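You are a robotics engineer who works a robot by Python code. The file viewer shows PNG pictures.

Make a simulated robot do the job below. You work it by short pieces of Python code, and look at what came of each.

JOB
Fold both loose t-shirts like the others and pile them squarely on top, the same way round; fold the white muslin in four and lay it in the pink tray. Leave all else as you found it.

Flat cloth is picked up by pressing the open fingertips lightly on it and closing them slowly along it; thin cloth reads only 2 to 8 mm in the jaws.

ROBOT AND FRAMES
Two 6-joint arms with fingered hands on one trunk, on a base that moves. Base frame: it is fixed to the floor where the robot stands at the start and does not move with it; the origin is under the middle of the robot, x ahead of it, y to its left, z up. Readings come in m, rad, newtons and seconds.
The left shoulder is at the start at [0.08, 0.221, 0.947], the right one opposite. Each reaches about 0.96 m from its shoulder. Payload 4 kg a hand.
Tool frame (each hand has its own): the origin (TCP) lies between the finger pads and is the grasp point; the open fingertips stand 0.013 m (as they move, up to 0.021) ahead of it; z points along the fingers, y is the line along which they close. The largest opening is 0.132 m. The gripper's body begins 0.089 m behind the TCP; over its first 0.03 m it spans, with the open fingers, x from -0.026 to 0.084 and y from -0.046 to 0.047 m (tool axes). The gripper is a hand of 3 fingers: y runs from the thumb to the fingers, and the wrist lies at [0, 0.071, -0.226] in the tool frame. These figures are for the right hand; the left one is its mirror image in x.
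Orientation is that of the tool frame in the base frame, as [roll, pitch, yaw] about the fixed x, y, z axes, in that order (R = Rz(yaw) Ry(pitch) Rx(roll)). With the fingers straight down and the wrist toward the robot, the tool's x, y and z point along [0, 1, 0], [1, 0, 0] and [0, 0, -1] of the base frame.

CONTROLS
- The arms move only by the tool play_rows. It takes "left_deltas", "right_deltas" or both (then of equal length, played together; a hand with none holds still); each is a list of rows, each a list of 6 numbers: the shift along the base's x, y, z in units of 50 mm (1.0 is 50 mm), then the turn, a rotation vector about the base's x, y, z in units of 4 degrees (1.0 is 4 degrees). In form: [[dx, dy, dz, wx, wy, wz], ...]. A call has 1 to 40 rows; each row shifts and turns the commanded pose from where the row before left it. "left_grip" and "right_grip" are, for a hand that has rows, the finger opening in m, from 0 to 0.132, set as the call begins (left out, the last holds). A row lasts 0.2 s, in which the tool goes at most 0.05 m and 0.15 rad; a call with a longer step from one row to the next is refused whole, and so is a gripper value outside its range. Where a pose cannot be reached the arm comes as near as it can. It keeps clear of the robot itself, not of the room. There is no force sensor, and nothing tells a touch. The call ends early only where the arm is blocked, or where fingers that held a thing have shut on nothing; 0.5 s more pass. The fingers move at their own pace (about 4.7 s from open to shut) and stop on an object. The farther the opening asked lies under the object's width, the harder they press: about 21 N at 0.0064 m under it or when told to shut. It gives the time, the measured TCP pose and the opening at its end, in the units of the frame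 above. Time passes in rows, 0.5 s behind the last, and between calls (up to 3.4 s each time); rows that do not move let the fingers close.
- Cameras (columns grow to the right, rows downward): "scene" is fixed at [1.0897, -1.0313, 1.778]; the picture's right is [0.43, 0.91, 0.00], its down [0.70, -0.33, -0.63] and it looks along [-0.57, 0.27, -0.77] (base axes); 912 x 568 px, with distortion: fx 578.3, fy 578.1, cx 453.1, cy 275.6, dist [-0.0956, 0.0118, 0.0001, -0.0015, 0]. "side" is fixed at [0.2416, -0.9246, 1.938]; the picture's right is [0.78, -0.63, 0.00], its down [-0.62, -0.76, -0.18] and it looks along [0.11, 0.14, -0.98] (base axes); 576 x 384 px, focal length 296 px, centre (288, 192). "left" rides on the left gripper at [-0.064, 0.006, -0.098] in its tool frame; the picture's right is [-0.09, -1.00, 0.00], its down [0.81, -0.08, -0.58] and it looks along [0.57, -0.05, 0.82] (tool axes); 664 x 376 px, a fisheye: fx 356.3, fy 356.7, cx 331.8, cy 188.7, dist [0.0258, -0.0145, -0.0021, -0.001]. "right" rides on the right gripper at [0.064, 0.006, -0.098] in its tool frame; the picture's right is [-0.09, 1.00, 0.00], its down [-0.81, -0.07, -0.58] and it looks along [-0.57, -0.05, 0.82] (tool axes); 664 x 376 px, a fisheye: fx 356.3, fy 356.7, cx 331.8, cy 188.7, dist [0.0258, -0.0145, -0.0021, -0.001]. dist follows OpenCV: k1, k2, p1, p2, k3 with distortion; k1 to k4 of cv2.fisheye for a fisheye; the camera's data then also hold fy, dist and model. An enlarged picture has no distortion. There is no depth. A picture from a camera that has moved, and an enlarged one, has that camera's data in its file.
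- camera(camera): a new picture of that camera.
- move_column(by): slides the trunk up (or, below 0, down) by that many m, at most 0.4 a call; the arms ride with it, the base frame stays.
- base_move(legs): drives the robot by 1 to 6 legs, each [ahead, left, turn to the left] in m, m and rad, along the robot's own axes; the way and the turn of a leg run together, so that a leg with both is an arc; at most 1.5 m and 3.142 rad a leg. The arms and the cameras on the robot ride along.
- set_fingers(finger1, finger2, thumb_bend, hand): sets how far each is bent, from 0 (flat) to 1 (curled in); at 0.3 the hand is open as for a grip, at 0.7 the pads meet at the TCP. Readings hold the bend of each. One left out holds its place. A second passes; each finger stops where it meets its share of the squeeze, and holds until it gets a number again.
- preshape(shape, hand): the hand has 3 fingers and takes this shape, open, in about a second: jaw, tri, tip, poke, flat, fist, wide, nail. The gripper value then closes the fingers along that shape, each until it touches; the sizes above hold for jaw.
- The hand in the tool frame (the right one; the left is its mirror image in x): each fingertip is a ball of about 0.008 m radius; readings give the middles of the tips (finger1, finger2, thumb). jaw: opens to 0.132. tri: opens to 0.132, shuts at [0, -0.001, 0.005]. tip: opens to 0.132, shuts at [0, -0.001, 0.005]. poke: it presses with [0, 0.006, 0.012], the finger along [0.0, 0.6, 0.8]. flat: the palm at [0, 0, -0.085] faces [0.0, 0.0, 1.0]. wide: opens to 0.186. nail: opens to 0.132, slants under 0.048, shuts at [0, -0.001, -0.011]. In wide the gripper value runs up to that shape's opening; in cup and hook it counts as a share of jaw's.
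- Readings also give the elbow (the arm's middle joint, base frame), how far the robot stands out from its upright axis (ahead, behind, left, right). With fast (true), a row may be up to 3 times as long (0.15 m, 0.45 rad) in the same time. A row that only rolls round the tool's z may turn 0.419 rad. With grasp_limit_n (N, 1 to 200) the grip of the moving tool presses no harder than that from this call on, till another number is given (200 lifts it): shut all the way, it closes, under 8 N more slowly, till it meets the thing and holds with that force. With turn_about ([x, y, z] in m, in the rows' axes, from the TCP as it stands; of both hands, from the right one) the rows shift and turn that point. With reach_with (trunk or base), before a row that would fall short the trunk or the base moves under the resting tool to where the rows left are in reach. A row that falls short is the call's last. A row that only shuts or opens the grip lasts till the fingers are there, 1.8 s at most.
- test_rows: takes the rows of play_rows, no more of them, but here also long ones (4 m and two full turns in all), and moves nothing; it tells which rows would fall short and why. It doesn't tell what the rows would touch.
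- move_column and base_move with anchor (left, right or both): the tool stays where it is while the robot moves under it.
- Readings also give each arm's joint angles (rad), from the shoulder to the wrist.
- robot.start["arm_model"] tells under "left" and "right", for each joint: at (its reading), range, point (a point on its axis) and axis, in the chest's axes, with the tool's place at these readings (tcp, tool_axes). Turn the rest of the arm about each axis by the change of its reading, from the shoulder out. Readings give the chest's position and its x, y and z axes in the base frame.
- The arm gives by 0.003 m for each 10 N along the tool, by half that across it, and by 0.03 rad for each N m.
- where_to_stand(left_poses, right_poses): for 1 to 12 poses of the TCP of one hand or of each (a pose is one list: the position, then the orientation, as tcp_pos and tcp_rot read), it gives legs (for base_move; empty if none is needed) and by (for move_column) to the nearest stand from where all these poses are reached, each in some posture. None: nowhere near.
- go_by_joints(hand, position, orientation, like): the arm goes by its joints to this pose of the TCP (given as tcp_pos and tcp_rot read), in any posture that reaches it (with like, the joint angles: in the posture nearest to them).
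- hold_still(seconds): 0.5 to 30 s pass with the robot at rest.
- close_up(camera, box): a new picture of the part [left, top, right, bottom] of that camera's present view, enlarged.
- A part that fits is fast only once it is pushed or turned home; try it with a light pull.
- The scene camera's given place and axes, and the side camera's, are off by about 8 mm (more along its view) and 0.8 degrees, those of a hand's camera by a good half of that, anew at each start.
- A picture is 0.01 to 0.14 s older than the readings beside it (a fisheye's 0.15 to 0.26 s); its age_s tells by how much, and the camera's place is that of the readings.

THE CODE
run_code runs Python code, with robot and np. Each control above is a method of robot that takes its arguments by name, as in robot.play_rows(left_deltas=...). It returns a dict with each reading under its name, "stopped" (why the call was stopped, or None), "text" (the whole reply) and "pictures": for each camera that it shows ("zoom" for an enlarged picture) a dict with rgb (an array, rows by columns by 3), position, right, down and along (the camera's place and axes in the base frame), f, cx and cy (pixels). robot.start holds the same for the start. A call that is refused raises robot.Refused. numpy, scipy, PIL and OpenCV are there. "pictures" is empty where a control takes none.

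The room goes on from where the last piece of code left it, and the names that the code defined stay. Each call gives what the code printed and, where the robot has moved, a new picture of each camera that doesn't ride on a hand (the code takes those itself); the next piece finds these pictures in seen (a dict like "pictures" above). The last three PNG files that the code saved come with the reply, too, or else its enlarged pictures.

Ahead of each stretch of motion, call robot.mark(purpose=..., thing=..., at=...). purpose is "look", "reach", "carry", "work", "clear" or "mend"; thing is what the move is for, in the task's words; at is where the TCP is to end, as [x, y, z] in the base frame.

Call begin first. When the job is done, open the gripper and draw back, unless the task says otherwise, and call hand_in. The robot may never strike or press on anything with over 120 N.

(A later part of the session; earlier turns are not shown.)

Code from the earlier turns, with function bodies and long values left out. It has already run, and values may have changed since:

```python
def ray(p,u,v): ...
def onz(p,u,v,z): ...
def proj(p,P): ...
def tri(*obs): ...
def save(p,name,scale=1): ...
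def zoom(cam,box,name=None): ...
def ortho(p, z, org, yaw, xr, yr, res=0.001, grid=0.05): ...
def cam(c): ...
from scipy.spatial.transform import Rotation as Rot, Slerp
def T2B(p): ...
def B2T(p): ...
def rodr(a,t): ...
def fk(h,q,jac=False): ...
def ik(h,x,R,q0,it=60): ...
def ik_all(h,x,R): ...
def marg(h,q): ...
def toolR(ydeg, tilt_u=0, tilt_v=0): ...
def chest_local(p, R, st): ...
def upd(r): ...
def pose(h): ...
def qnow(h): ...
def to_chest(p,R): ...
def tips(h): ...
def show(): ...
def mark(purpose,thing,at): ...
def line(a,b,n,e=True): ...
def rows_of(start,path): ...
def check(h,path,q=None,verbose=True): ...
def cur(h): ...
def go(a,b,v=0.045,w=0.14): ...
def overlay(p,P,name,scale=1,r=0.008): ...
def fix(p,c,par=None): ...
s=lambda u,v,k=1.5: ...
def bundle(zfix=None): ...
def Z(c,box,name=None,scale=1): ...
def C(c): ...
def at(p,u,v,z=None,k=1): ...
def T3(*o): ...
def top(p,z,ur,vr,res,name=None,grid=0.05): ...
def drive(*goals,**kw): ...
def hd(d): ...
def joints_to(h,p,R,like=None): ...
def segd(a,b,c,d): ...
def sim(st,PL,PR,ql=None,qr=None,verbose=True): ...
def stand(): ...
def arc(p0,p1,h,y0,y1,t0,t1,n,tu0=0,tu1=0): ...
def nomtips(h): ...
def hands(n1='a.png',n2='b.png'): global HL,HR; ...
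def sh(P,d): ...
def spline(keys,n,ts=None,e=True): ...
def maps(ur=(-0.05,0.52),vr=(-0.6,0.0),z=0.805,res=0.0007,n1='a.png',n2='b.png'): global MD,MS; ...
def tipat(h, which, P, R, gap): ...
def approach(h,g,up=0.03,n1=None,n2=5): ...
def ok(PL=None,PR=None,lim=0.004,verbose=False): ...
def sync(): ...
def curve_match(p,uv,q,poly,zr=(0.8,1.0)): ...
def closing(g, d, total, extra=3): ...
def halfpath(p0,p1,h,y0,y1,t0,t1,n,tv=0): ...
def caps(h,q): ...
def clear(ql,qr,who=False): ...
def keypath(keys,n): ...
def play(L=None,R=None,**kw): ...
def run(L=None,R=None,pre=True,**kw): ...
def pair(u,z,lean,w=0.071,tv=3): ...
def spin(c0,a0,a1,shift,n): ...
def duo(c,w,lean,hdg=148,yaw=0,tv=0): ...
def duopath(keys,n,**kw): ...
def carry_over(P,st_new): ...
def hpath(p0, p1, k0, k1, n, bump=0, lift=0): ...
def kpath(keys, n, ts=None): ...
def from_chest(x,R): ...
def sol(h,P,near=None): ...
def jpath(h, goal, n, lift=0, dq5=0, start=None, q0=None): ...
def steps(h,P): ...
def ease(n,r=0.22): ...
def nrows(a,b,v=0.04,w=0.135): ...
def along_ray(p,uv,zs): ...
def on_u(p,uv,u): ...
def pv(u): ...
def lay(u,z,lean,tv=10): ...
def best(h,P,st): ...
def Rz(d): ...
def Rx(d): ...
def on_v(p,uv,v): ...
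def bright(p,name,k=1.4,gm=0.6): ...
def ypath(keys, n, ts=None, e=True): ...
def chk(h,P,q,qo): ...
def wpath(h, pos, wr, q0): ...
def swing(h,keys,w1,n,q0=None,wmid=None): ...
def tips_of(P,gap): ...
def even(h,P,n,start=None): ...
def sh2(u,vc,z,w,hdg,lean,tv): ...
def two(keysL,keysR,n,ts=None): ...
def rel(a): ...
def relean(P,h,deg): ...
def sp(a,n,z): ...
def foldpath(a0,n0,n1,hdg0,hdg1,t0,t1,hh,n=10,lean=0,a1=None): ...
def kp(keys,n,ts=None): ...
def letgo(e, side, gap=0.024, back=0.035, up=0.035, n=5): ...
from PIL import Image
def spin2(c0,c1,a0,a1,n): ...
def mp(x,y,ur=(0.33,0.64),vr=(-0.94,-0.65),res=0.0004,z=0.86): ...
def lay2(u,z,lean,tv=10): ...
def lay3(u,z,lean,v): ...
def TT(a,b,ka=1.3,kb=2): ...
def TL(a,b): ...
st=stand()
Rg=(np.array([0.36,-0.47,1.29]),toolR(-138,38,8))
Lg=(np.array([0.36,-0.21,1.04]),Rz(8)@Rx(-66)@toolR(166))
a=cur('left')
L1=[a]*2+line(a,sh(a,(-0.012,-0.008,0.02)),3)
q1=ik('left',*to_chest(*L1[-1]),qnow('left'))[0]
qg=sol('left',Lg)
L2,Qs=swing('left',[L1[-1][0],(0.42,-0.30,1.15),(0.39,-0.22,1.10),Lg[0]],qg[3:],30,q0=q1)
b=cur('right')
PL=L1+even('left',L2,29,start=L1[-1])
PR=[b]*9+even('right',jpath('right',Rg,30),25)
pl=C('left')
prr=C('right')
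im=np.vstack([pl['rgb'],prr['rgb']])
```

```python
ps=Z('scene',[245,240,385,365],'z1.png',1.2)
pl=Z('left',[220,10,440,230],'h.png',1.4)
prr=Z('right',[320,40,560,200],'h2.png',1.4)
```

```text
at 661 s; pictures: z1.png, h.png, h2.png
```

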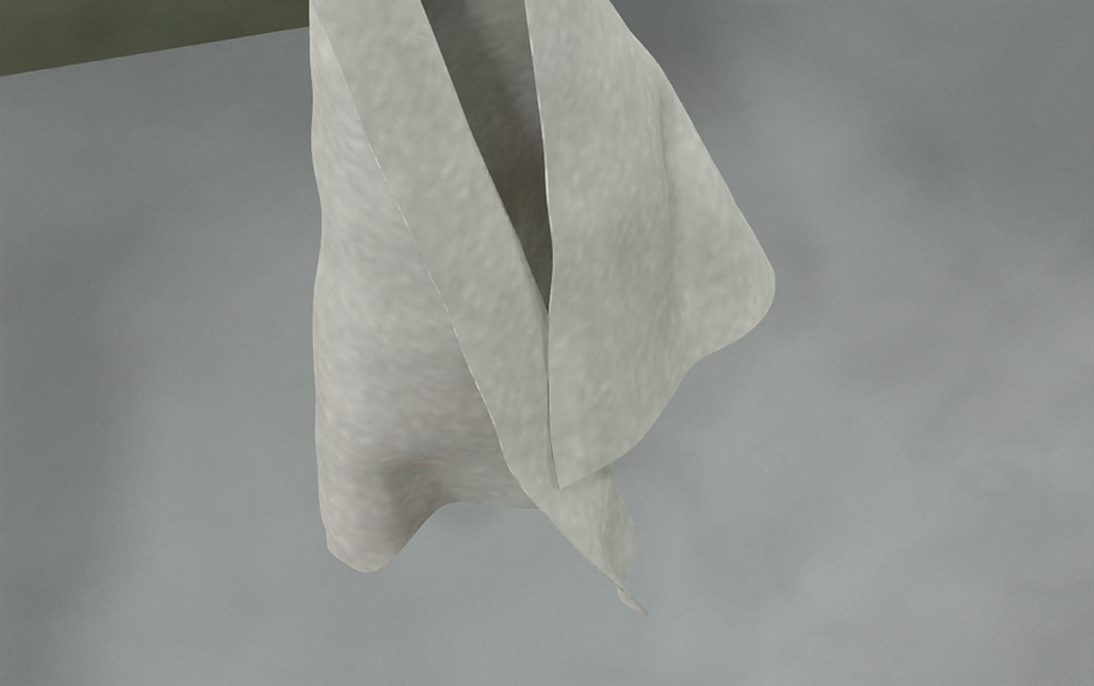

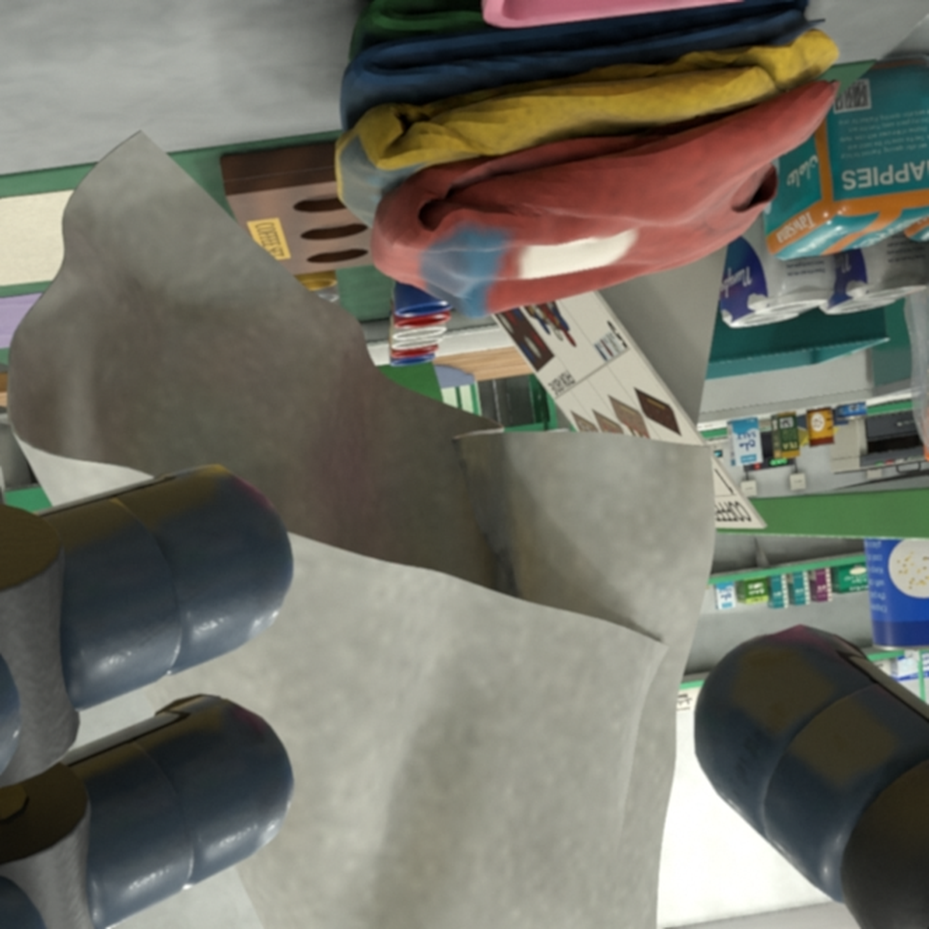

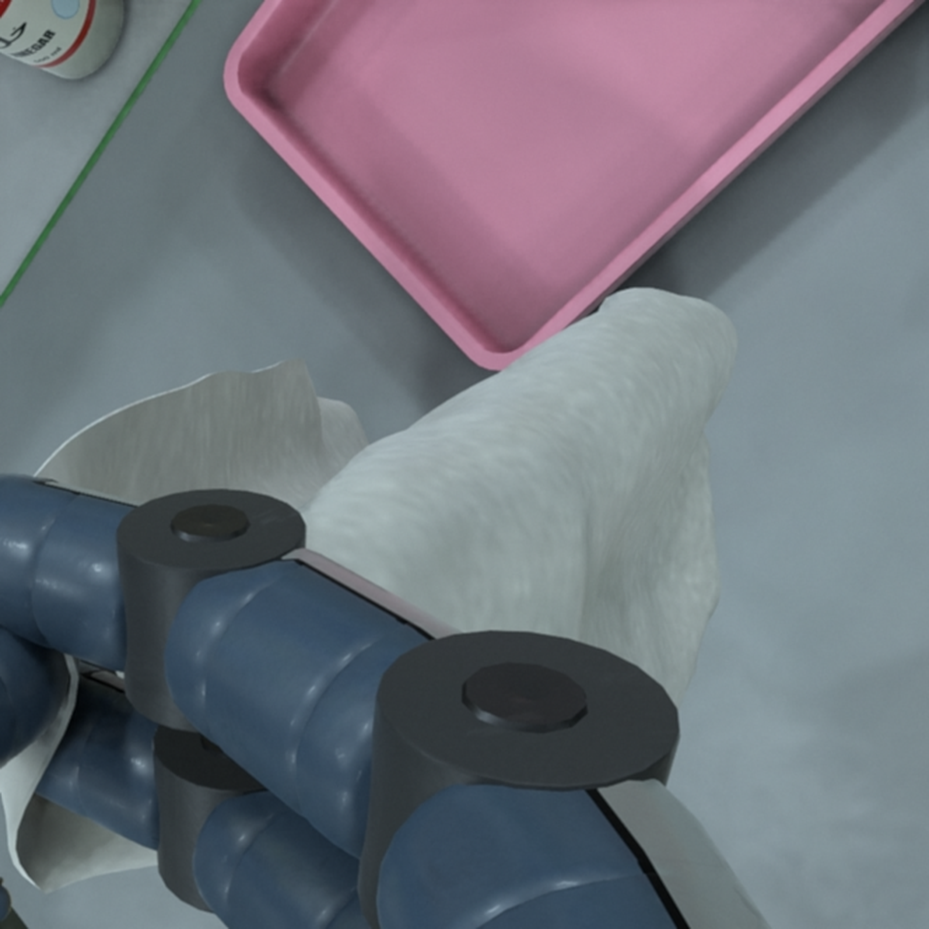

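```python
upd(robot.hold_still(seconds=3))
ps=Z('scene',[245,240,385,365],'z1.png',1.2)
pl=Z('left',[220,10,440,230],'h.png',1.4)
pd=Z('side',[330,170,430,250],'z2.png',1.6)
```

```text
at 664 s; pictures: scene, side, z1.png, h.png, z2.png
```

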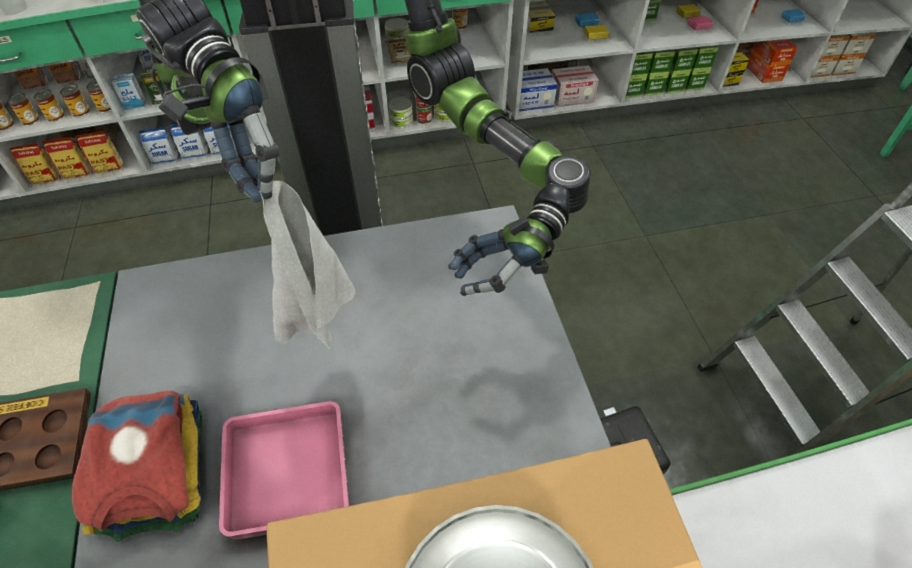

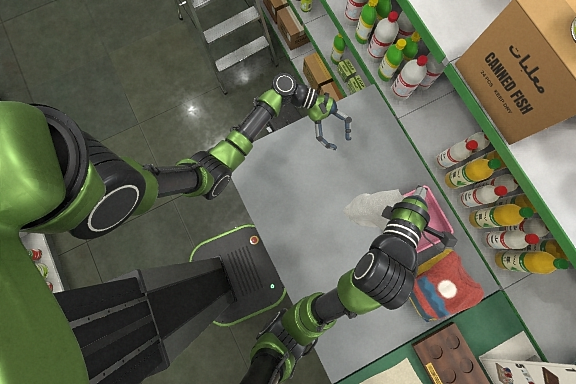

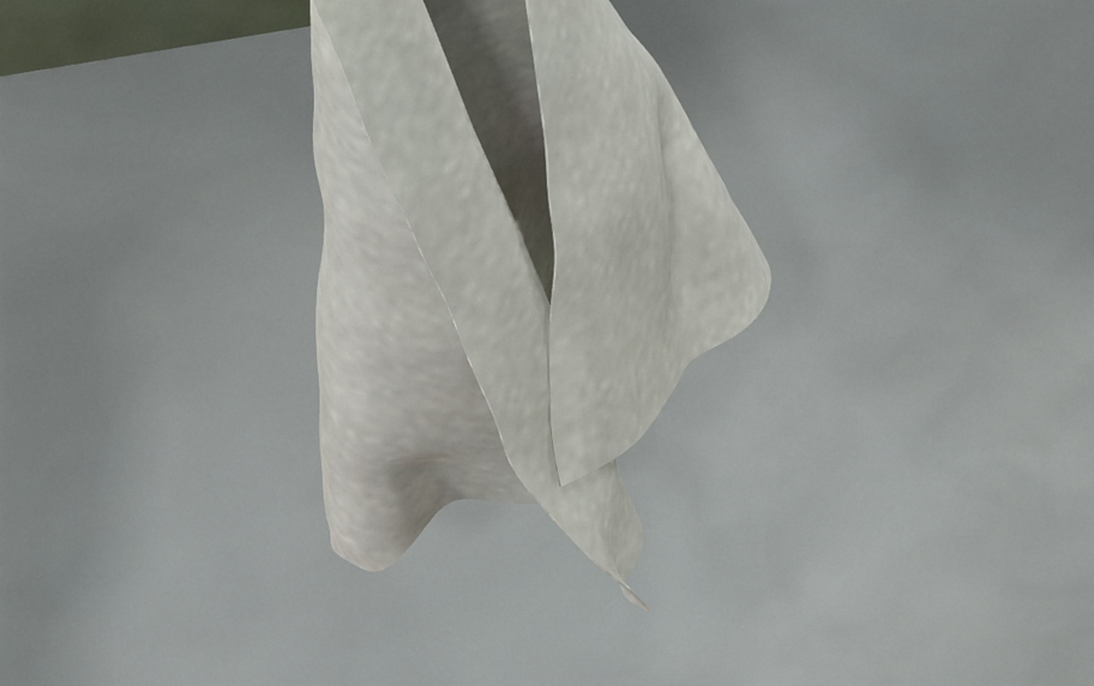

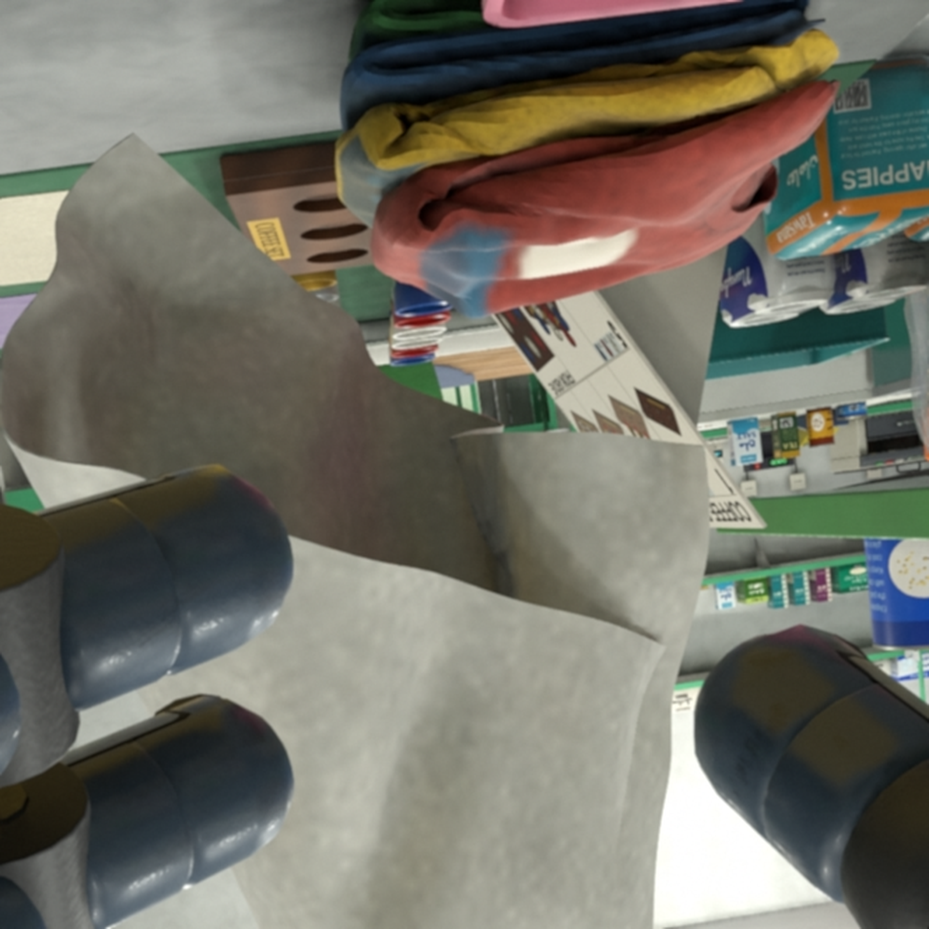

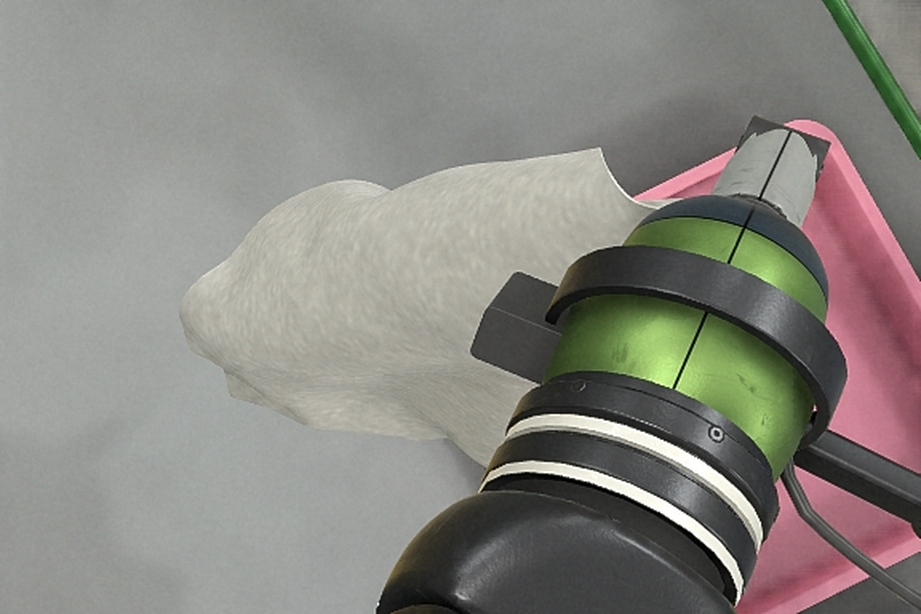

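```python
A,e=T3((ps,*s(561,485,1.2)),(pl,*s(663,645,1.4)),(pd,*s(599,149,1.6)));print('A',A,e)
print('D',T3((ps,*s(649,611,1.2)),(pl,*s(703,446,1.4))))
print('bottom',T3((pd,*s(231,396,1.6)),(pl,*s(133,134,1.4))))
e2=[s(*x,1.4) for x in ((663,645),(600,620),(520,598),(440,573),(360,557),(293,537))]
e1=[s(*x,1.4) for x in ((663,645),(648,680),(635,740),(625,820),(620,900))]
for uv in ((600,466),(640,440),(665,405),(690,362),(740,335)): print('A e2',curve_match(ps,s(*uv,1.2),pl,e2,(0.95,1.12)))
for uv in ((554,445),(549,380),(550,300)): print('A e1',curve_match(ps,s(*uv,1.2),pl,e1,(0.95,1.2)))
e3=[s(*x,1.4) for x in ((703,446),(620,434),(540,430),(490,432),(452,436))]
e4=[s(*x,1.4) for x in ((703,446),(708,520),(700,600),(678,690),(668,790),(655,920))]
for uv in ((635,606),(620,590),(640,540),(630,505)): print('D e2',curve_match(ps,s(*uv,1.2),pl,e3,(0.9,1.05)))
for uv in ((600,568),(550,515),(510,460),(470,360)): print('D e1',curve_match(ps,s(*uv,1.2),pl,e4,(0.95,1.2)))
```

```text
A [ 0.4277 -0.4419  1.066 ] 0.0128
D (array([ 0.4381, -0.4382,  1.0132]), 0.0005)
bottom (array([ 0.2999, -0.4536,  0.9157]), 0.0087)
A e2 (array([ 0.4169, -0.4425,  1.0586]), np.float64(0.0))
A e2 (array([ 0.4064, -0.4316,  1.0527]), np.float64(0.1))
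A e2 (array([ 0.3907, -0.4242,  1.0454]), np.float64(0.4))
A e2 (array([ 0.3698, -0.4166,  1.0356]), np.float64(0.2))
A e2 (array([ 0.36  , -0.4014,  1.0314]), np.float64(0.4))
A e1 (array([ 0.4191, -0.4522,  1.0753]), np.float64(0.0))
A e1 (array([ 0.412 , -0.4493,  1.0954]), np.float64(0.3))
A e1 (array([ 0.4054, -0.4437,  1.1211]), np.float64(0.0))
D e2 (array([ 0.4339, -0.4423,  1.0113]), np.float64(0.0))
D e2 (array([ 0.4259, -0.4464,  1.0086]), np.float64(0.0))
D e2 (array([ 0.4079, -0.4396,  1.0053]), np.float64(0.2))
D e2 (array([ 0.3933, -0.4417,  1.0026]), np.float64(0.3))
D e1 (array([ 0.438 , -0.4475,  1.0402]), np.float64(0.6))
D e1 (array([ 0.4338, -0.4565,  1.064 ]), np.float64(0.3))
D e1 (array([ 0.4286, -0.4627,  1.0853]), np.float64(0.0))
D e1 (array([ 0.4214, -0.4652,  1.1223]), np.float64(0.6))
at 664 s; pictures: none, as the robot has not moved
```

```python
b=cur('right')
for ang,pos in ((75,(0.36,-0.47,1.29)),(75,(0.40,-0.47,1.27)),(70,(0.42,-0.45,1.26))):
    g=(np.array(pos),Rz(ang)@b[1])
    P=line(b,g,20);print(ang,pos,best('right',g,stand()),ok(None,P))
    D=np.array(pos)+Rz(ang)@np.array([0.078,0.032,-0.277])
    print('  D',np.round(D,3),best('left',(D+[0,-0.01,0.014],Rz(ang+200-270)@Rx(-72)@toolR(170)),stand()))
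```

```text
75 (0.36, -0.47, 1.29) (array([-0.07,  0.7 ,  1.49,  1.53, -1.95,  1.82]), np.float64(0.02)) True
  D [ 0.349 -0.386  1.013] (array([ 0.16,  0.1 ,  1.39,  1.47, -0.87,  2.81]), np.float64(0.19))
75 (0.4, -0.47, 1.27) (array([-0.07,  0.78,  1.28,  1.48, -1.94,  1.67]), np.float64(0.03)) True
  D [ 0.389 -0.386  0.993] (array([ 0.15,  0.23,  1.15,  1.55, -0.86,  2.68]), np.float64(0.32))
70 (0.42, -0.45, 1.26) (array([-0.1 ,  0.78,  1.25,  1.42, -1.83,  1.66]), np.float64(0.14)) True
  D [ 0.417 -0.366  0.983] (array([ 0.2 ,  0.41,  0.85,  1.61, -0.99,  2.53]), np.float64(0.47))
at 664 s; pictures: none, as the robot has not moved
```

```python
g=(np.array([0.41,-0.45,1.26]),Rz(68)@b[1])
RL=Rz(-2)@Rx(-72)@toolR(170)
Lp=(np.array([0.405,-0.275,1.015]),RL)
mark('reach','white muslin',(0.41,-0.375,0.997))
PR=even('right',line(b,g,24),22);PL=even('left',line(cur('left'),Lp,22),22)
print(steps('right',PR))
run(L=PL,R=PR,lg=0.032)
upd(robot.hold_still(seconds=2))
ps=Z('scene',[280,270,440,400],'z1.png',1.2)
pl=Z('left',[220,10,440,230],'h.png',1.4)
```

```text
(np.float64(0.003), np.float64(0.066))
t 669.0 stopped None base [-0.245 -0.433] -4.4 chest z 1.52
  left [ 0.4054 -0.2761  1.0145] y [-0.98  0.09 -0.16] z [-0.03 -0.95 -0.31] gap 0.0311 q [ 0.39  0.46  0.85  1.53 -1.21  2.57] tipz [0.9973 1.0202 1.0178]
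  right [ 0.4109 -0.4506  1.2602] y [ 0.38 -0.75 -0.54] z [ 0.11  0.62 -0.78] gap 0.0 q [-0.1   0.73  1.36  1.41 -1.81  1.71] tipz [1.2599 1.2505 1.2603]
at 671 s; pictures: scene, side, z1.png, h.png
```

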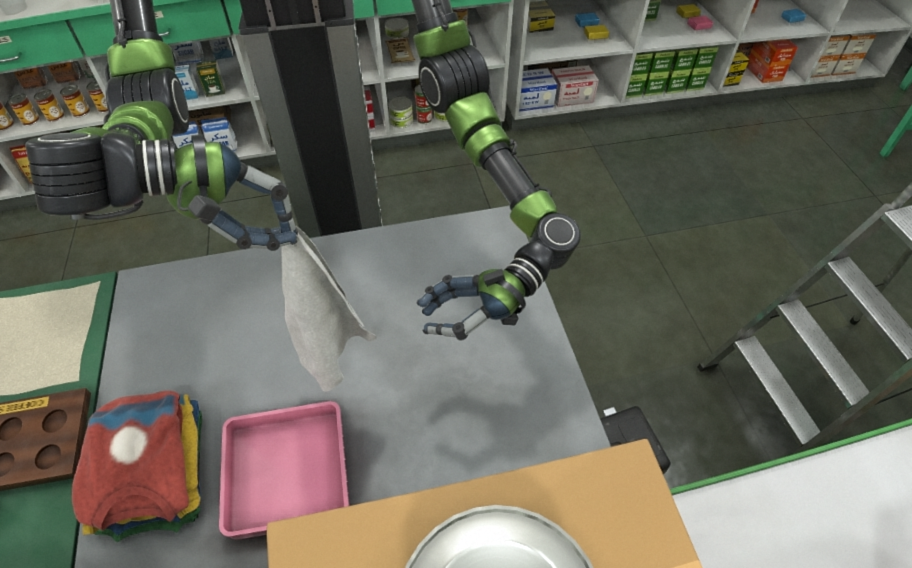

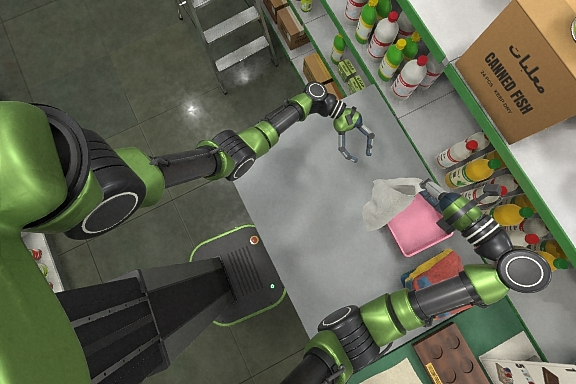

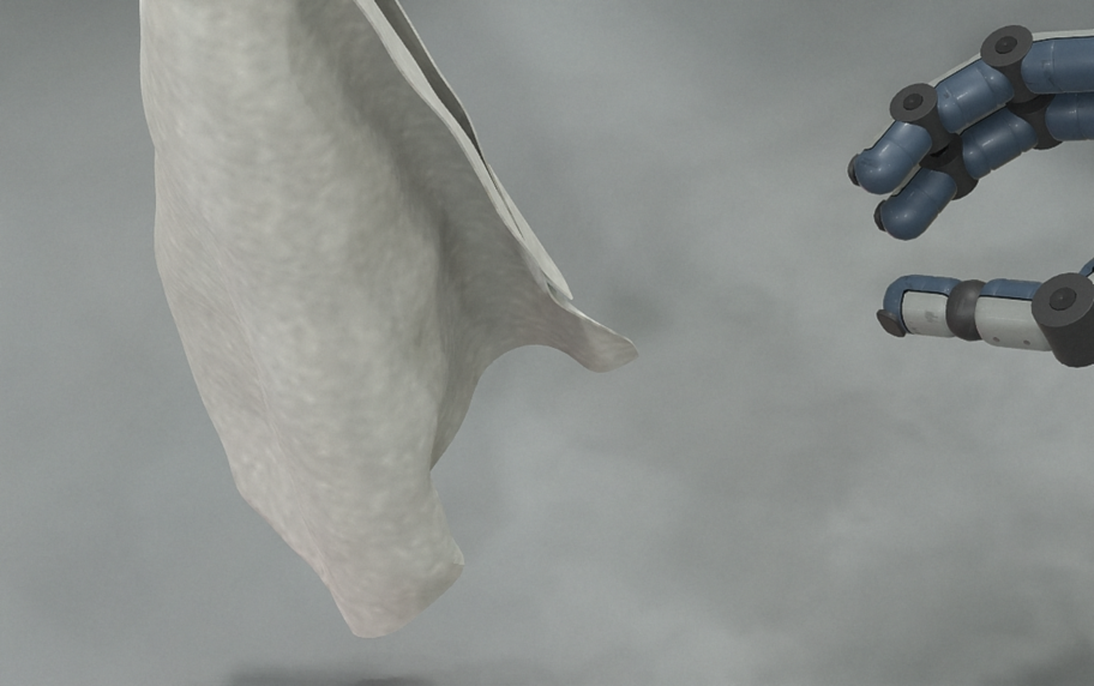

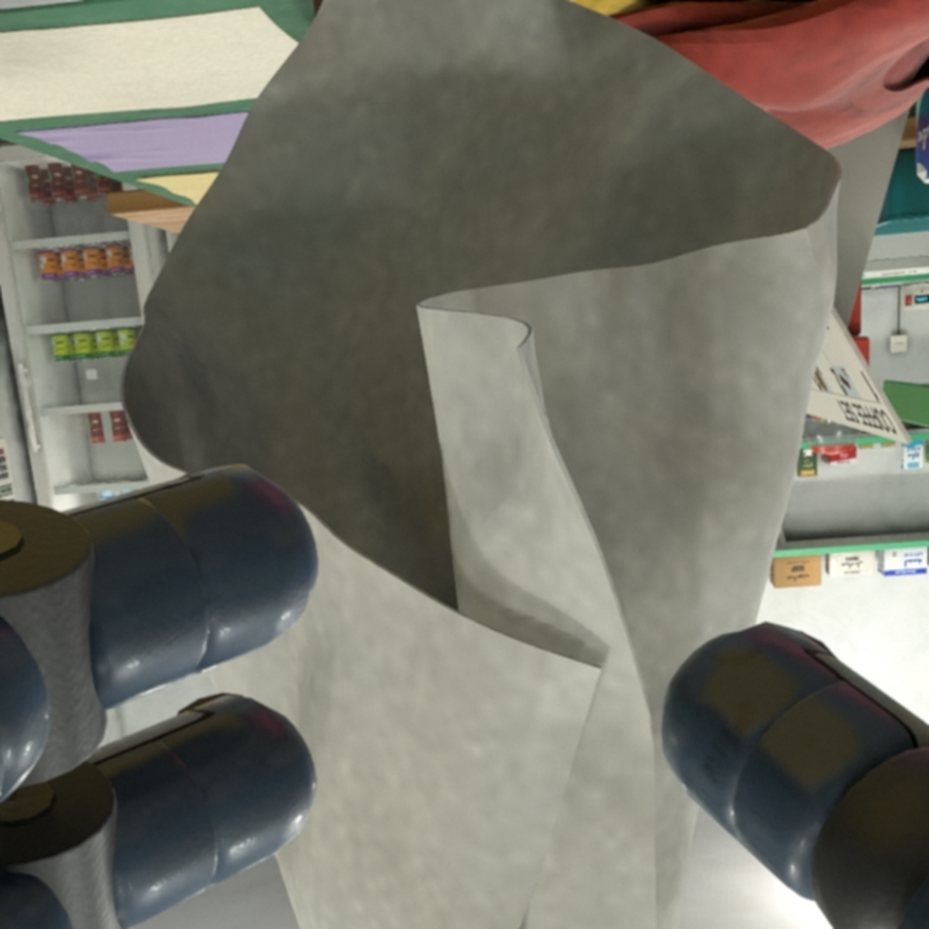

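```python
D,e=T3((ps,*s(638,353,1.2)),(pl,*s(519,346,1.4)));print('D',D,e)
e3=[s(*x,1.4) for x in ((519,346),(530,330),(515,318),(470,312),(418,305),(450,292),(560,275),(700,248),(810,227))]
e4=[s(*x,1.4) for x in ((519,346),(535,390),(560,465),(590,535),(618,605),(645,690),(655,790))]
for uv in ((622,366),(600,372),(580,360),(560,348),(535,344)): print('D e2',curve_match(ps,s(*uv,1.2),pl,e3[:5],(0.9,1.05)))
for uv in ((620,335),(590,320),(555,298),(530,250)): print('D e1',curve_match(ps,s(*uv,1.2),pl,e4,(0.95,1.2)))
print('A',T3((ps,*s(572,298,1.2)),(pl,*s(601,667,1.4))))
```

```text
D [ 0.4068 -0.369   0.9831] 0.0005
D e2 (array([ 0.4075, -0.3746,  0.9793]), np.float64(0.0))
D e2 (array([ 0.4089, -0.3816,  0.9805]), np.float64(0.7))
D e2 (array([ 0.4011, -0.3873,  0.9774]), np.float64(0.2))
D e2 (array([ 0.3943, -0.3929,  0.9759]), np.float64(0.2))
D e2 (array([ 0.3904, -0.4006,  0.9748]), np.float64(0.7))
D e1 (array([ 0.415 , -0.373 ,  1.0083]), np.float64(0.1))
D e1 (array([ 0.4215, -0.3806,  1.0289]), np.float64(0.0))
D e1 (array([ 0.4252, -0.3889,  1.049 ]), np.float64(0.6))
D e1 (array([ 0.4192, -0.3932,  1.0665]), np.float64(33.8))
A (array([ 0.4171, -0.3846,  1.0356]), 0.0)
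at 671 s; pictures: none, as the robot has not moved
```

```python
RL2=Rz(-10)@Rx(-75)@toolR(179)
gD=(np.array([0.4085,-0.3785,0.9935]),RL2)
print(best('left',gD,stand()))
P=spline([cur('left'),(gD[0]-RL2[:,2]*0.04,RL2),gD],12)
run(L=P,lg=0.028)
ps=Z('scene',[310,280,450,390],'z1.png',1.2)
pl=Z('left',[230,50,430,250],'h.png',1.3)
```

```text
(array([ 0.2 ,  0.58,  0.56,  1.56, -1.12,  2.57]), np.float64(0.43))
t 674.8 stopped None base [-0.245 -0.433] -4.4 chest z 1.52
  left [ 0.4081 -0.3795  0.9931] y [-0.98  0.17 -0.02] z [-0.16 -0.95 -0.26] gap 0.0283 q [ 0.2   0.56  0.62  1.55 -1.12  2.6 ] tipz [0.9796 1.0029 0.9921]
  right [ 0.4109 -0.451   1.2604] y [ 0.38 -0.75 -0.54] z [ 0.11  0.62 -0.78] gap 0.0 q [-0.1   0.73  1.36  1.41 -1.81  1.71] tipz [1.2601 1.2507 1.2605]
at 675 s; pictures: scene, side, z1.png, h.png
```

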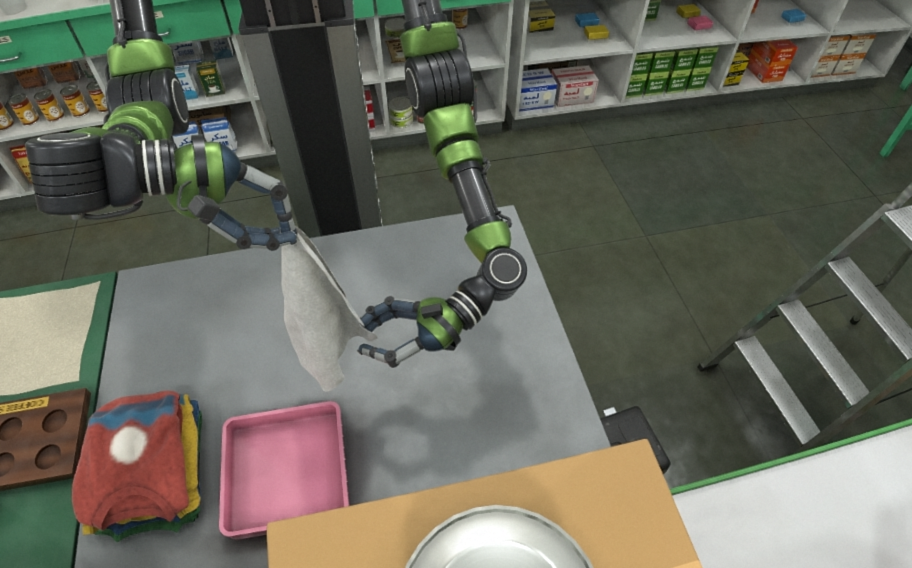

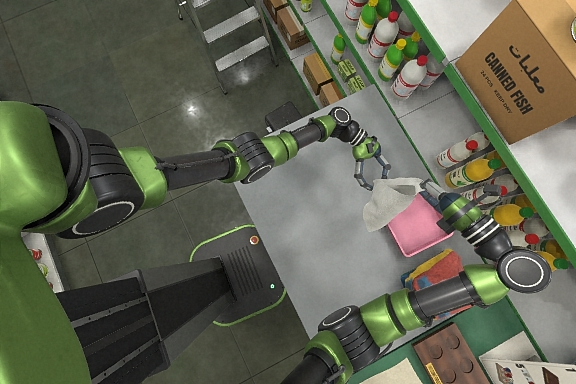

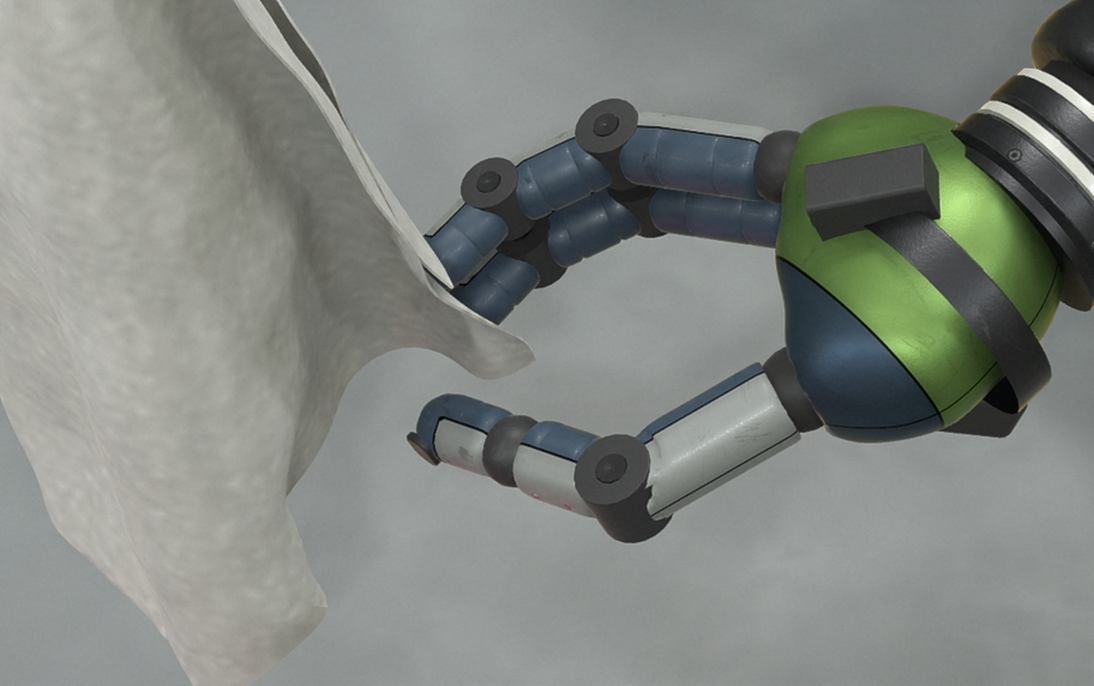

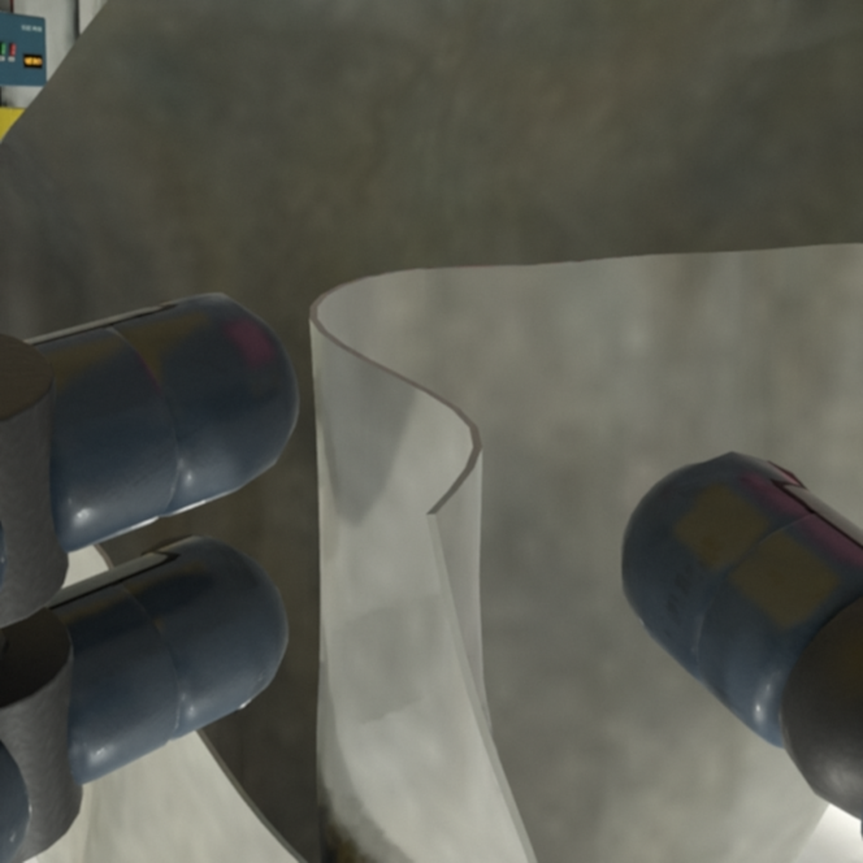

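```python
g=cur('left')
run(L=[g]*6,lg=0)
pl=Z('left',[230,50,430,250],'h.png',1.0)
HW=0.1385
def Ry_(d): return Rot.from_euler('y',d,degrees=True).as_matrix()
def mus(O,th,x,z,beta,aR=40,aL=15,hw=None,hL=180,gR=0):
    # beta: pitch of the cloth leaving the pinches, 0 = hanging, 90 = flat toward the fold
    hw=HW if hw is None else hw
    Q=Rz(th);c=np.array([O[0],O[1],0])+Q@[x,0,z];B_=Ry_(-beta)
    L=(c+Q@[0,hw,0],Q@B_@Rx(-aL)@toolR(hL))
    R=(c-Q@[0,hw,0],Q@Rx(-gR)@B_@Rx(90-aR)@toolR(0))
    return L,R
res=[]
for bs in ((-0.33,-0.36,-30),(-0.32,-0.40,-20),(-0.27,-0.42,-12),(-0.31,-0.30,0)):
  for th in (-90,-75,-60):
    for O in ((0.20,-0.20),(0.26,-0.20),(0.20,-0.30),(0.25,-0.36)):
      for cz in (1.33,1.42,1.5):
        K=[mus(O,th,-0.06,1.12,10),mus(O,th,0.17,0.975,0),mus(O,th,0.08,0.92,25),mus(O,th,0,0.83,45)]
        ql=np.array([0.2,0.5,1.0,1.0,-1.3,1.5]);qr=np.array([0,0.4,1.5,0.3,-1.6,0.3]);m=9;cl=9
        for L,R in K:
            ql,el=ik('left',*chest_local(*L,(*bs,cz)),ql);qr,er=ik('right',*chest_local(*R,(*bs,cz)),qr)
            if el>1e-3 or er>1e-3: m=-1;break
            m=min(m,marg('left',ql),marg('right',qr));cl=min(cl,clear(ql,qr))
        if m>0: res.append((round(m,2),bs,th,O,cz,round(cl,3),np.round(ql,2),np.round(qr,2)))
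res.sort(key=lambda x:-x[0])
for x in res[:14]: print(x)
```

```text
t 677.9 stopped None base [-0.245 -0.433] -4.4 chest z 1.52
  left [ 0.4089 -0.3789  0.9937] y [-0.98  0.17 -0.02] z [-0.16 -0.95 -0.26] gap 0.0 q [ 0.2   0.56  0.61  1.55 -1.12  2.6 ] tipz [0.9807 1.0035 0.9927]
  right [ 0.4109 -0.4509  1.26  ] y [ 0.38 -0.75 -0.54] z [ 0.11  0.62 -0.78] gap 0.0 q [-0.1   0.73  1.36  1.41 -1.81  1.71] tipz [1.2597 1.2503 1.2601]
(np.float64(0.03), (-0.32, -0.4, -20), -60, (0.25, -0.36), 1.42, np.float64(0.11), array([ 0.62,  0.49,  0.66,  1.53, -1.49,  1.34]), array([-0.88, -0.15,  1.65,  0.13, -0.87,  0.92]))
(np.float64(0.02), (-0.33, -0.36, -30), -60, (0.25, -0.36), 1.42, np.float64(0.115), array([ 0.78,  0.39,  0.82,  1.53, -1.48,  1.4 ]), array([-0.88, -0.08,  1.58,  0.27, -0.91,  0.69]))
at 678 s; pictures: scene, side, h.png
```

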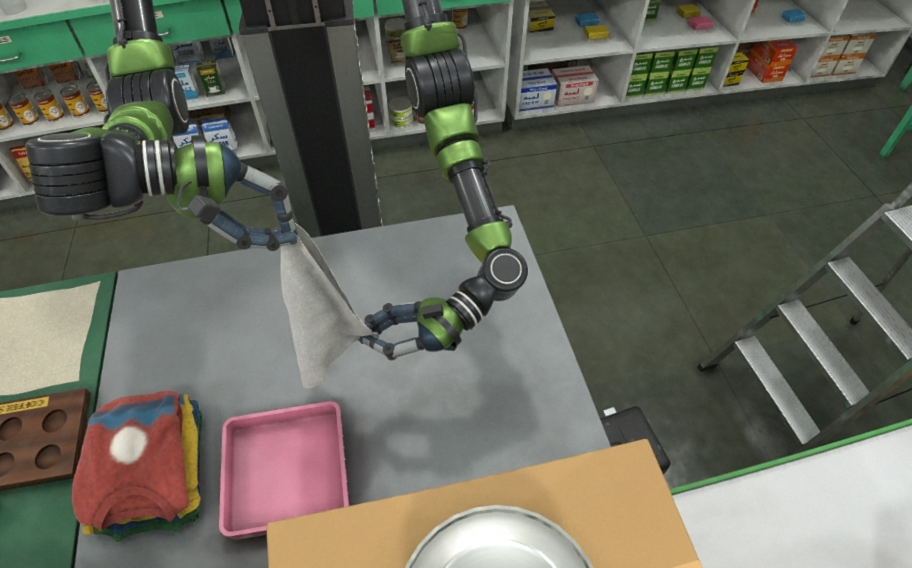

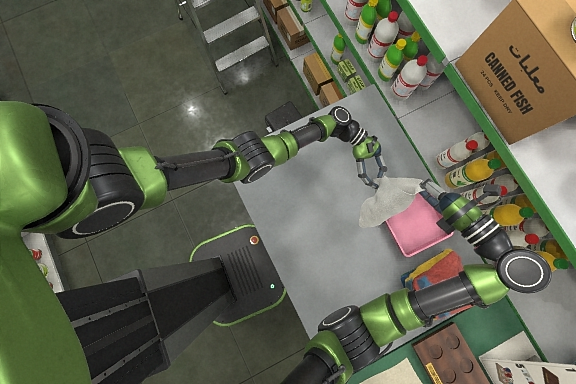

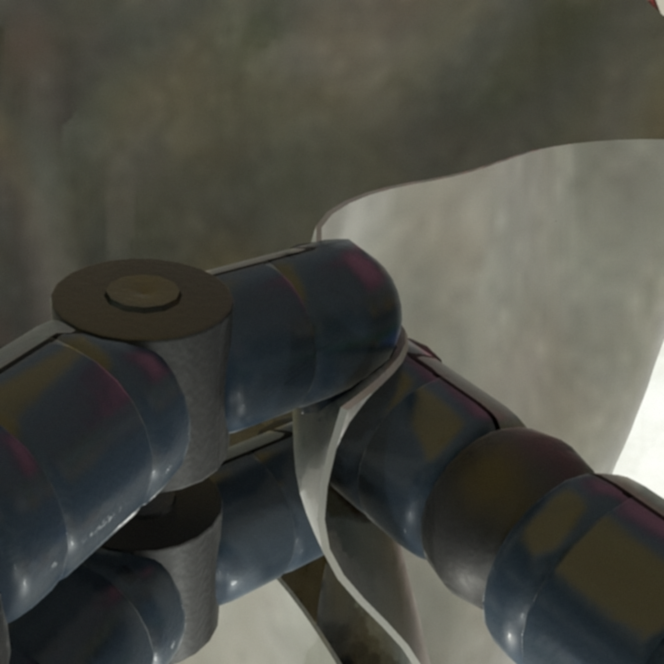

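```python
def rep(bs,cz,K):
    print(bs,cz)
    for L,R in K: print('   ',np.round(L[0],2),best('left',L,(*bs,cz)),np.round(R[0],2),best('right',R,(*bs,cz)))
for bs,th,O,cz in (((-0.32,-0.40,-20),-60,(0.22,-0.30),1.42),((-0.31,-0.30,0),-75,(0.25,-0.25),1.42),((-0.33,-0.32,0),0,(0.18,-0.30),1.45),((-0.245,-0.433,-4.4),0,(0.26,-0.30),1.52)):
    rep(bs,cz,[mus(O,th,-0.06,1.12,10,hL=170 if th else 155),mus(O,th,0.17,0.975,0,hL=170 if th else 155),mus(O,th,0,0.83,45,hL=170 if th else 155)])
```

```text
(-0.32, -0.4, -20) 1.42
    [ 0.31 -0.18  1.12] None [ 0.07 -0.32  1.12] (array([-0.97,  0.08,  2.32,  0.51, -1.57,  1.5 ]), np.float64(0.25))
    [ 0.42 -0.38  0.98] (array([ 0.25,  0.74,  0.99,  0.76, -1.57,  2.18]), np.float64(0.4)) [ 0.19 -0.52  0.98] (array([-0.27,  0.05,  1.84,  1.04, -1.61,  0.84]), np.float64(0.36))
    [ 0.34 -0.23  0.83] (array([ 0.75,  0.52,  0.61,  1.44, -1.71,  1.17]), np.float64(0.26)) [ 0.1  -0.37  0.83] (array([-1.09, -0.12,  1.62, -0.02, -0.86,  1.19]), np.float64(0.78))
(-0.31, -0.3, 0) 1.42
    [ 0.37 -0.16  1.12] (array([ 0.07,  0.89,  1.1 ,  1.03, -1.96,  2.1 ]), np.float64(0.01)) [ 0.1  -0.23  1.12] (array([-0.86, -0.06,  2.47,  0.13, -1.49,  1.82]), np.float64(0.09))
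    [ 0.43 -0.38  0.98] None [ 0.16 -0.45  0.98] (array([ 0.17, -0.34,  2.21,  0.99, -1.47,  0.91]), np.float64(0.35))
    [ 0.38 -0.21  0.83] None [ 0.12 -0.29  0.83] (array([-0.96, -0.22,  1.71, -0.37, -0.96,  1.79]), np.float64(0.85))
(-0.33, -0.32, 0) 1.45
    [ 0.12 -0.16  1.12] (array([ 0.09, -0.03,  2.48,  0.55, -1.6 ,  2.93]), np.float64(0.08)) [ 0.12 -0.44  1.12] None
    [ 0.35 -0.16  0.98] (array([ 0.05,  0.45,  1.38,  0.55, -1.2 ,  2.72]), np.float64(0.28)) [ 0.35 -0.44  0.98] None
    [ 0.18 -0.16  0.83] (array([ 0.1 , -0.29,  1.53,  1.94, -0.63,  0.95]), np.float64(0.86)) [ 0.18 -0.44  0.83] (array([ 0.18,  0.05,  1.35,  0.59, -1.64, -0.83]), np.float64(0.33))
(-0.245, -0.433, -4.4) 1.52
    [ 0.2  -0.16  1.12] (array([ 0.6 , -0.12,  2.33,  0.84, -1.61,  2.53]), np.float64(0.24)) [ 0.2  -0.44  1.12] None
    [ 0.43 -0.16  0.98] (array([ 0.35,  0.43,  1.21,  0.71, -1.18,  2.4 ]), np.float64(0.6)) [ 0.43 -0.44  0.98] None
    [ 0.26 -0.16  0.83] (array([ 0.67, -0.13,  1.16,  1.79, -1.11,  0.85]), np.float64(0.86)) [ 0.26 -0.44  0.83] (array([-0.2 ,  0.16,  0.99,  0.67, -1.27, -0.74]), np.float64(0.7))
at 678 s; pictures: none, as the robot has not moved
```

```python
def trial(bs,cz,K,ql=None,qr=None):
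    ql=np.array([0.4,0.5,1.0,1.2,-1.5,1.8]) if ql is None else ql;qr=np.array([-0.5,0.2,1.8,0.6,-1.5,1.0]) if qr is None else qr
    m=9;cl=9;Q=[]
    for L,R in K:
        ql,el=ik('left',*chest_local(*L,(*bs,cz)),ql);qr,er=ik('right',*chest_local(*R,(*bs,cz)),qr)
        if el>1e-3 or er>1e-3: return -1,0,Q
        m=min(m,marg('left',ql),marg('right',qr));cl=min(cl,clear(ql,qr));Q.append(np.round(np.r_[ql,qr],2))
    return m,cl,Q
res=[]
for bs in ((-0.32,-0.40,-20),(-0.34,-0.36,-30),(-0.32,-0.36,-10)):
  for th in (-70,-60,-50):
    for O in ((0.22,-0.30),(0.25,-0.30),(0.25,-0.36),(0.22,-0.38)):
      for cz in (1.42,1.47,1.52):
       for aL in (-10,10):
        K=[mus(O,th,-0.05,1.11,25,aL=aL),mus(O,th,0.16,0.975,15,aL=aL),mus(O,th,0.08,0.92,30,aL=aL),mus(O,th,0,0.83,45,aL=aL)]
        m,cl,Q=trial(bs,cz,K)
        if m>0: res.append((round(m,2),bs,th,O,cz,aL,round(cl,3),Q))
res.sort(key=lambda x:-x[0])
for x in res[:16]: print(x[:-1])
for q in res[0][-1]: print(q)
```

```text
(np.float64(0.5), (-0.34, -0.36, -30), -60, (0.25, -0.36), 1.52, -10, np.float64(0.125))
(np.float64(0.48), (-0.32, -0.4, -20), -50, (0.25, -0.3), 1.52, -10, np.float64(0.124))
(np.float64(0.45), (-0.34, -0.36, -30), -50, (0.22, -0.3), 1.52, -10, np.float64(0.123))
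(np.float64(0.44), (-0.34, -0.36, -30), -60, (0.22, -0.3), 1.52, -10, np.float64(0.08))
(np.float64(0.44), (-0.34, -0.36, -30), -50, (0.25, -0.3), 1.52, -10, np.float64(0.128))
(np.float64(0.43), (-0.32, -0.4, -20), -60, (0.22, -0.3), 1.52, -10, np.float64(0.074))
(np.float64(0.43), (-0.34, -0.36, -30), -70, (0.22, -0.38), 1.52, -10, np.float64(0.094))
(np.float64(0.42), (-0.34, -0.36, -30), -60, (0.22, -0.38), 1.52, -10, np.float64(0.133))
(np.float64(0.41), (-0.32, -0.4, -20), -60, (0.25, -0.36), 1.52, -10, np.float64(0.12))
(np.float64(0.41), (-0.32, -0.4, -20), -50, (0.22, -0.3), 1.52, -10, np.float64(0.118))
(np.float64(0.4), (-0.32, -0.4, -20), -50, (0.25, -0.36), 1.52, -10, np.float64(0.154))
(np.float64(0.4), (-0.34, -0.36, -30), -70, (0.25, -0.36), 1.47, -10, np.float64(0.082))
(np.float64(0.4), (-0.34, -0.36, -30), -60, (0.25, -0.3), 1.47, -10, np.float64(0.086))
(np.float64(0.39), (-0.32, -0.4, -20), -60, (0.25, -0.3), 1.47, -10, np.float64(0.081))
(np.float64(0.38), (-0.32, -0.4, -20), -50, (0.25, -0.3), 1.47, -10, np.float64(0.128))
(np.float64(0.38), (-0.34, -0.36, -30), -60, (0.25, -0.3), 1.52, -10, np.float64(0.087))
[ 0.72  0.12  1.94  0.96 -1.4   2.05 -0.85  0.    2.05  0.51 -1.46  0.98]
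[ 0.27  0.42  1.19  0.69 -0.88  2.06 -0.33  0.24  1.35  0.87 -1.47  0.38]
[ 0.47  0.22  1.21  1.24 -0.85  1.52 -0.56  0.06  1.42  0.66 -1.12  0.38]
[ 0.72  0.32  0.59  1.8  -1.16  0.76 -0.87  0.05  1.13  0.38 -0.61  0.53]
at 678 s; pictures: none, as the robot has not moved
```

```python
BS=(-0.34,-0.36,-30);TH=-60;O=(0.245,-0.32)
for aR in (25,30,35):
    K=[mus(O,TH,-0.05,1.16,25,aR,-5),mus(O,TH,-0.05,1.11,25,aR,-5),mus(O,TH,0.16,0.975,15,aR,-5),mus(O,TH,0.08,0.92,30,aR,-5),mus(O,TH,0,0.835,45,aR,-5)]
    m,cl,Q=trial(BS,1.52,K);print(aR,round(m,2),round(cl,3))
    if aR==30:
        for q in Q: print(q)
AR=28
HL_,HR_=mus(O,TH,-0.05,1.16,25,AR,-5,hw=0.136)
gl=carry_over(HL_,(*BS,1.52));gr=carry_over(HR_,(*BS,1.52))
print(np.round(gl[0],3),np.round(gr[0],3))
def spread(l0,r0,l1,r1,n,dmid=0.0):
    m0=(l0[0]+r0[0])/2;m1=(l1[0]+r1[0])/2;d0=l0[0]-r0[0];d1=l1[0]-r1[0]
    sl=Slerp([0,1],Rot.from_matrix([l0[1],l1[1]]));sr=Slerp([0,1],Rot.from_matrix([r0[1],r1[1]]))
    PL=[];PR=[]
    for t in ease(n):
        d=d0+(d1-d0)*t;d*=((1-t)*np.linalg.norm(d0)+t*np.linalg.norm(d1)-dmid*np.sin(np.pi*t))/np.linalg.norm(d);m=m0+(m1-m0)*t
        PL.append((m+d/2,sl(t).as_matrix()));PR.append((m-d/2,sr(t).as_matrix()))
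    return PL,PR
PL,PR=spread(cur('left'),cur('right'),gl,gr,24,0.02)
print(steps('left',PL),steps('right',PR),ok(PL,PR,verbose=True))
```

```text
25 0.36 0.111
30 0.36 0.108
[ 0.83  0.24  1.96  1.05 -1.61  2.16 -0.91 -0.    2.12  0.54 -1.38  0.94]
[ 0.83  0.18  1.87  1.05 -1.54  2.04 -0.91 -0.05  2.02  0.56 -1.25  0.86]
[ 0.37  0.43  1.19  0.78 -1.    2.01 -0.37  0.18  1.34  1.   -1.35  0.21]
[ 0.58  0.25  1.17  1.25 -1.02  1.53 -0.6   0.04  1.37  0.83 -1.    0.16]
[ 0.83  0.43  0.44  1.69 -1.3   0.8  -0.9   0.05  1.07  0.64 -0.49  0.21]
35 0.36 0.103
[ 0.301 -0.004  1.16 ] [ 0.147 -0.228  1.16 ]
left [ 0.21  0.24  0.6   1.04 -1.61  2.17] [ 0.82  0.56  1.96  1.54 -1.12  2.69]
right [-0.9  -0.01  1.36  0.56 -1.81  0.9 ] [-0.11  0.72  2.14  1.41 -1.35  1.7 ]
clear 0.109
(np.float64(0.023), np.float64(0.072)) (np.float64(0.019), np.float64(0.066)) True
at 678 s; pictures: none, as the robot has not moved
```

```python
mark('work','white muslin',(0.245,-0.32,0.835))
run(L=PL,R=PR)
drive(BS)
ps=Z('scene',[250,120,560,380],'z1.png',1.2)
pl=C('left');prr=C('right')
im=np.vstack([pl['rgb'],prr['rgb']]);Image.fromarray(im).resize((996,1128),Image.LANCZOS).save('h.png')
```

```text
t 683.3 stopped None base [-0.245 -0.433] -4.4 chest z 1.52
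  left [ 0.2996 -0.0038  1.161 ] y [-0.75  0.51 -0.42] z [ 0.39 -0.17 -0.9 ] gap 0.0 q [ 0.82  0.24  1.97  1.05 -1.61  2.17] tipz [1.1568 1.152  1.1581]
  right [ 0.1479 -0.2287  1.1604] y [ 0.75 -0.51  0.42] z [ 0.66  0.62 -0.43] gap 0.0 q [-0.9  -0.01  2.12  0.57 -1.36  0.89] tipz [1.1683 1.15   1.1574]
t 685.7 stopped None base [-0.342 -0.362] -29.5 chest z 1.52
  left [ 0.3398 -0.2093  1.161 ] y [-0.45  0.79 -0.42] z [ 0.28 -0.32 -0.9 ] gap 0.0 q [ 0.82  0.24  1.97  1.05 -1.61  2.17] tipz [1.1568 1.152  1.1581]
  right [ 0.1054 -0.3468  1.1609] y [ 0.46 -0.78  0.42] z [ 0.86  0.27 -0.42] gap 0.0 q [-0.9  -0.01  2.12  0.57 -1.36  0.89] tipz [1.1688 1.1494 1.1572]
at 687 s; pictures: scene, side, z1.png, h.png
```

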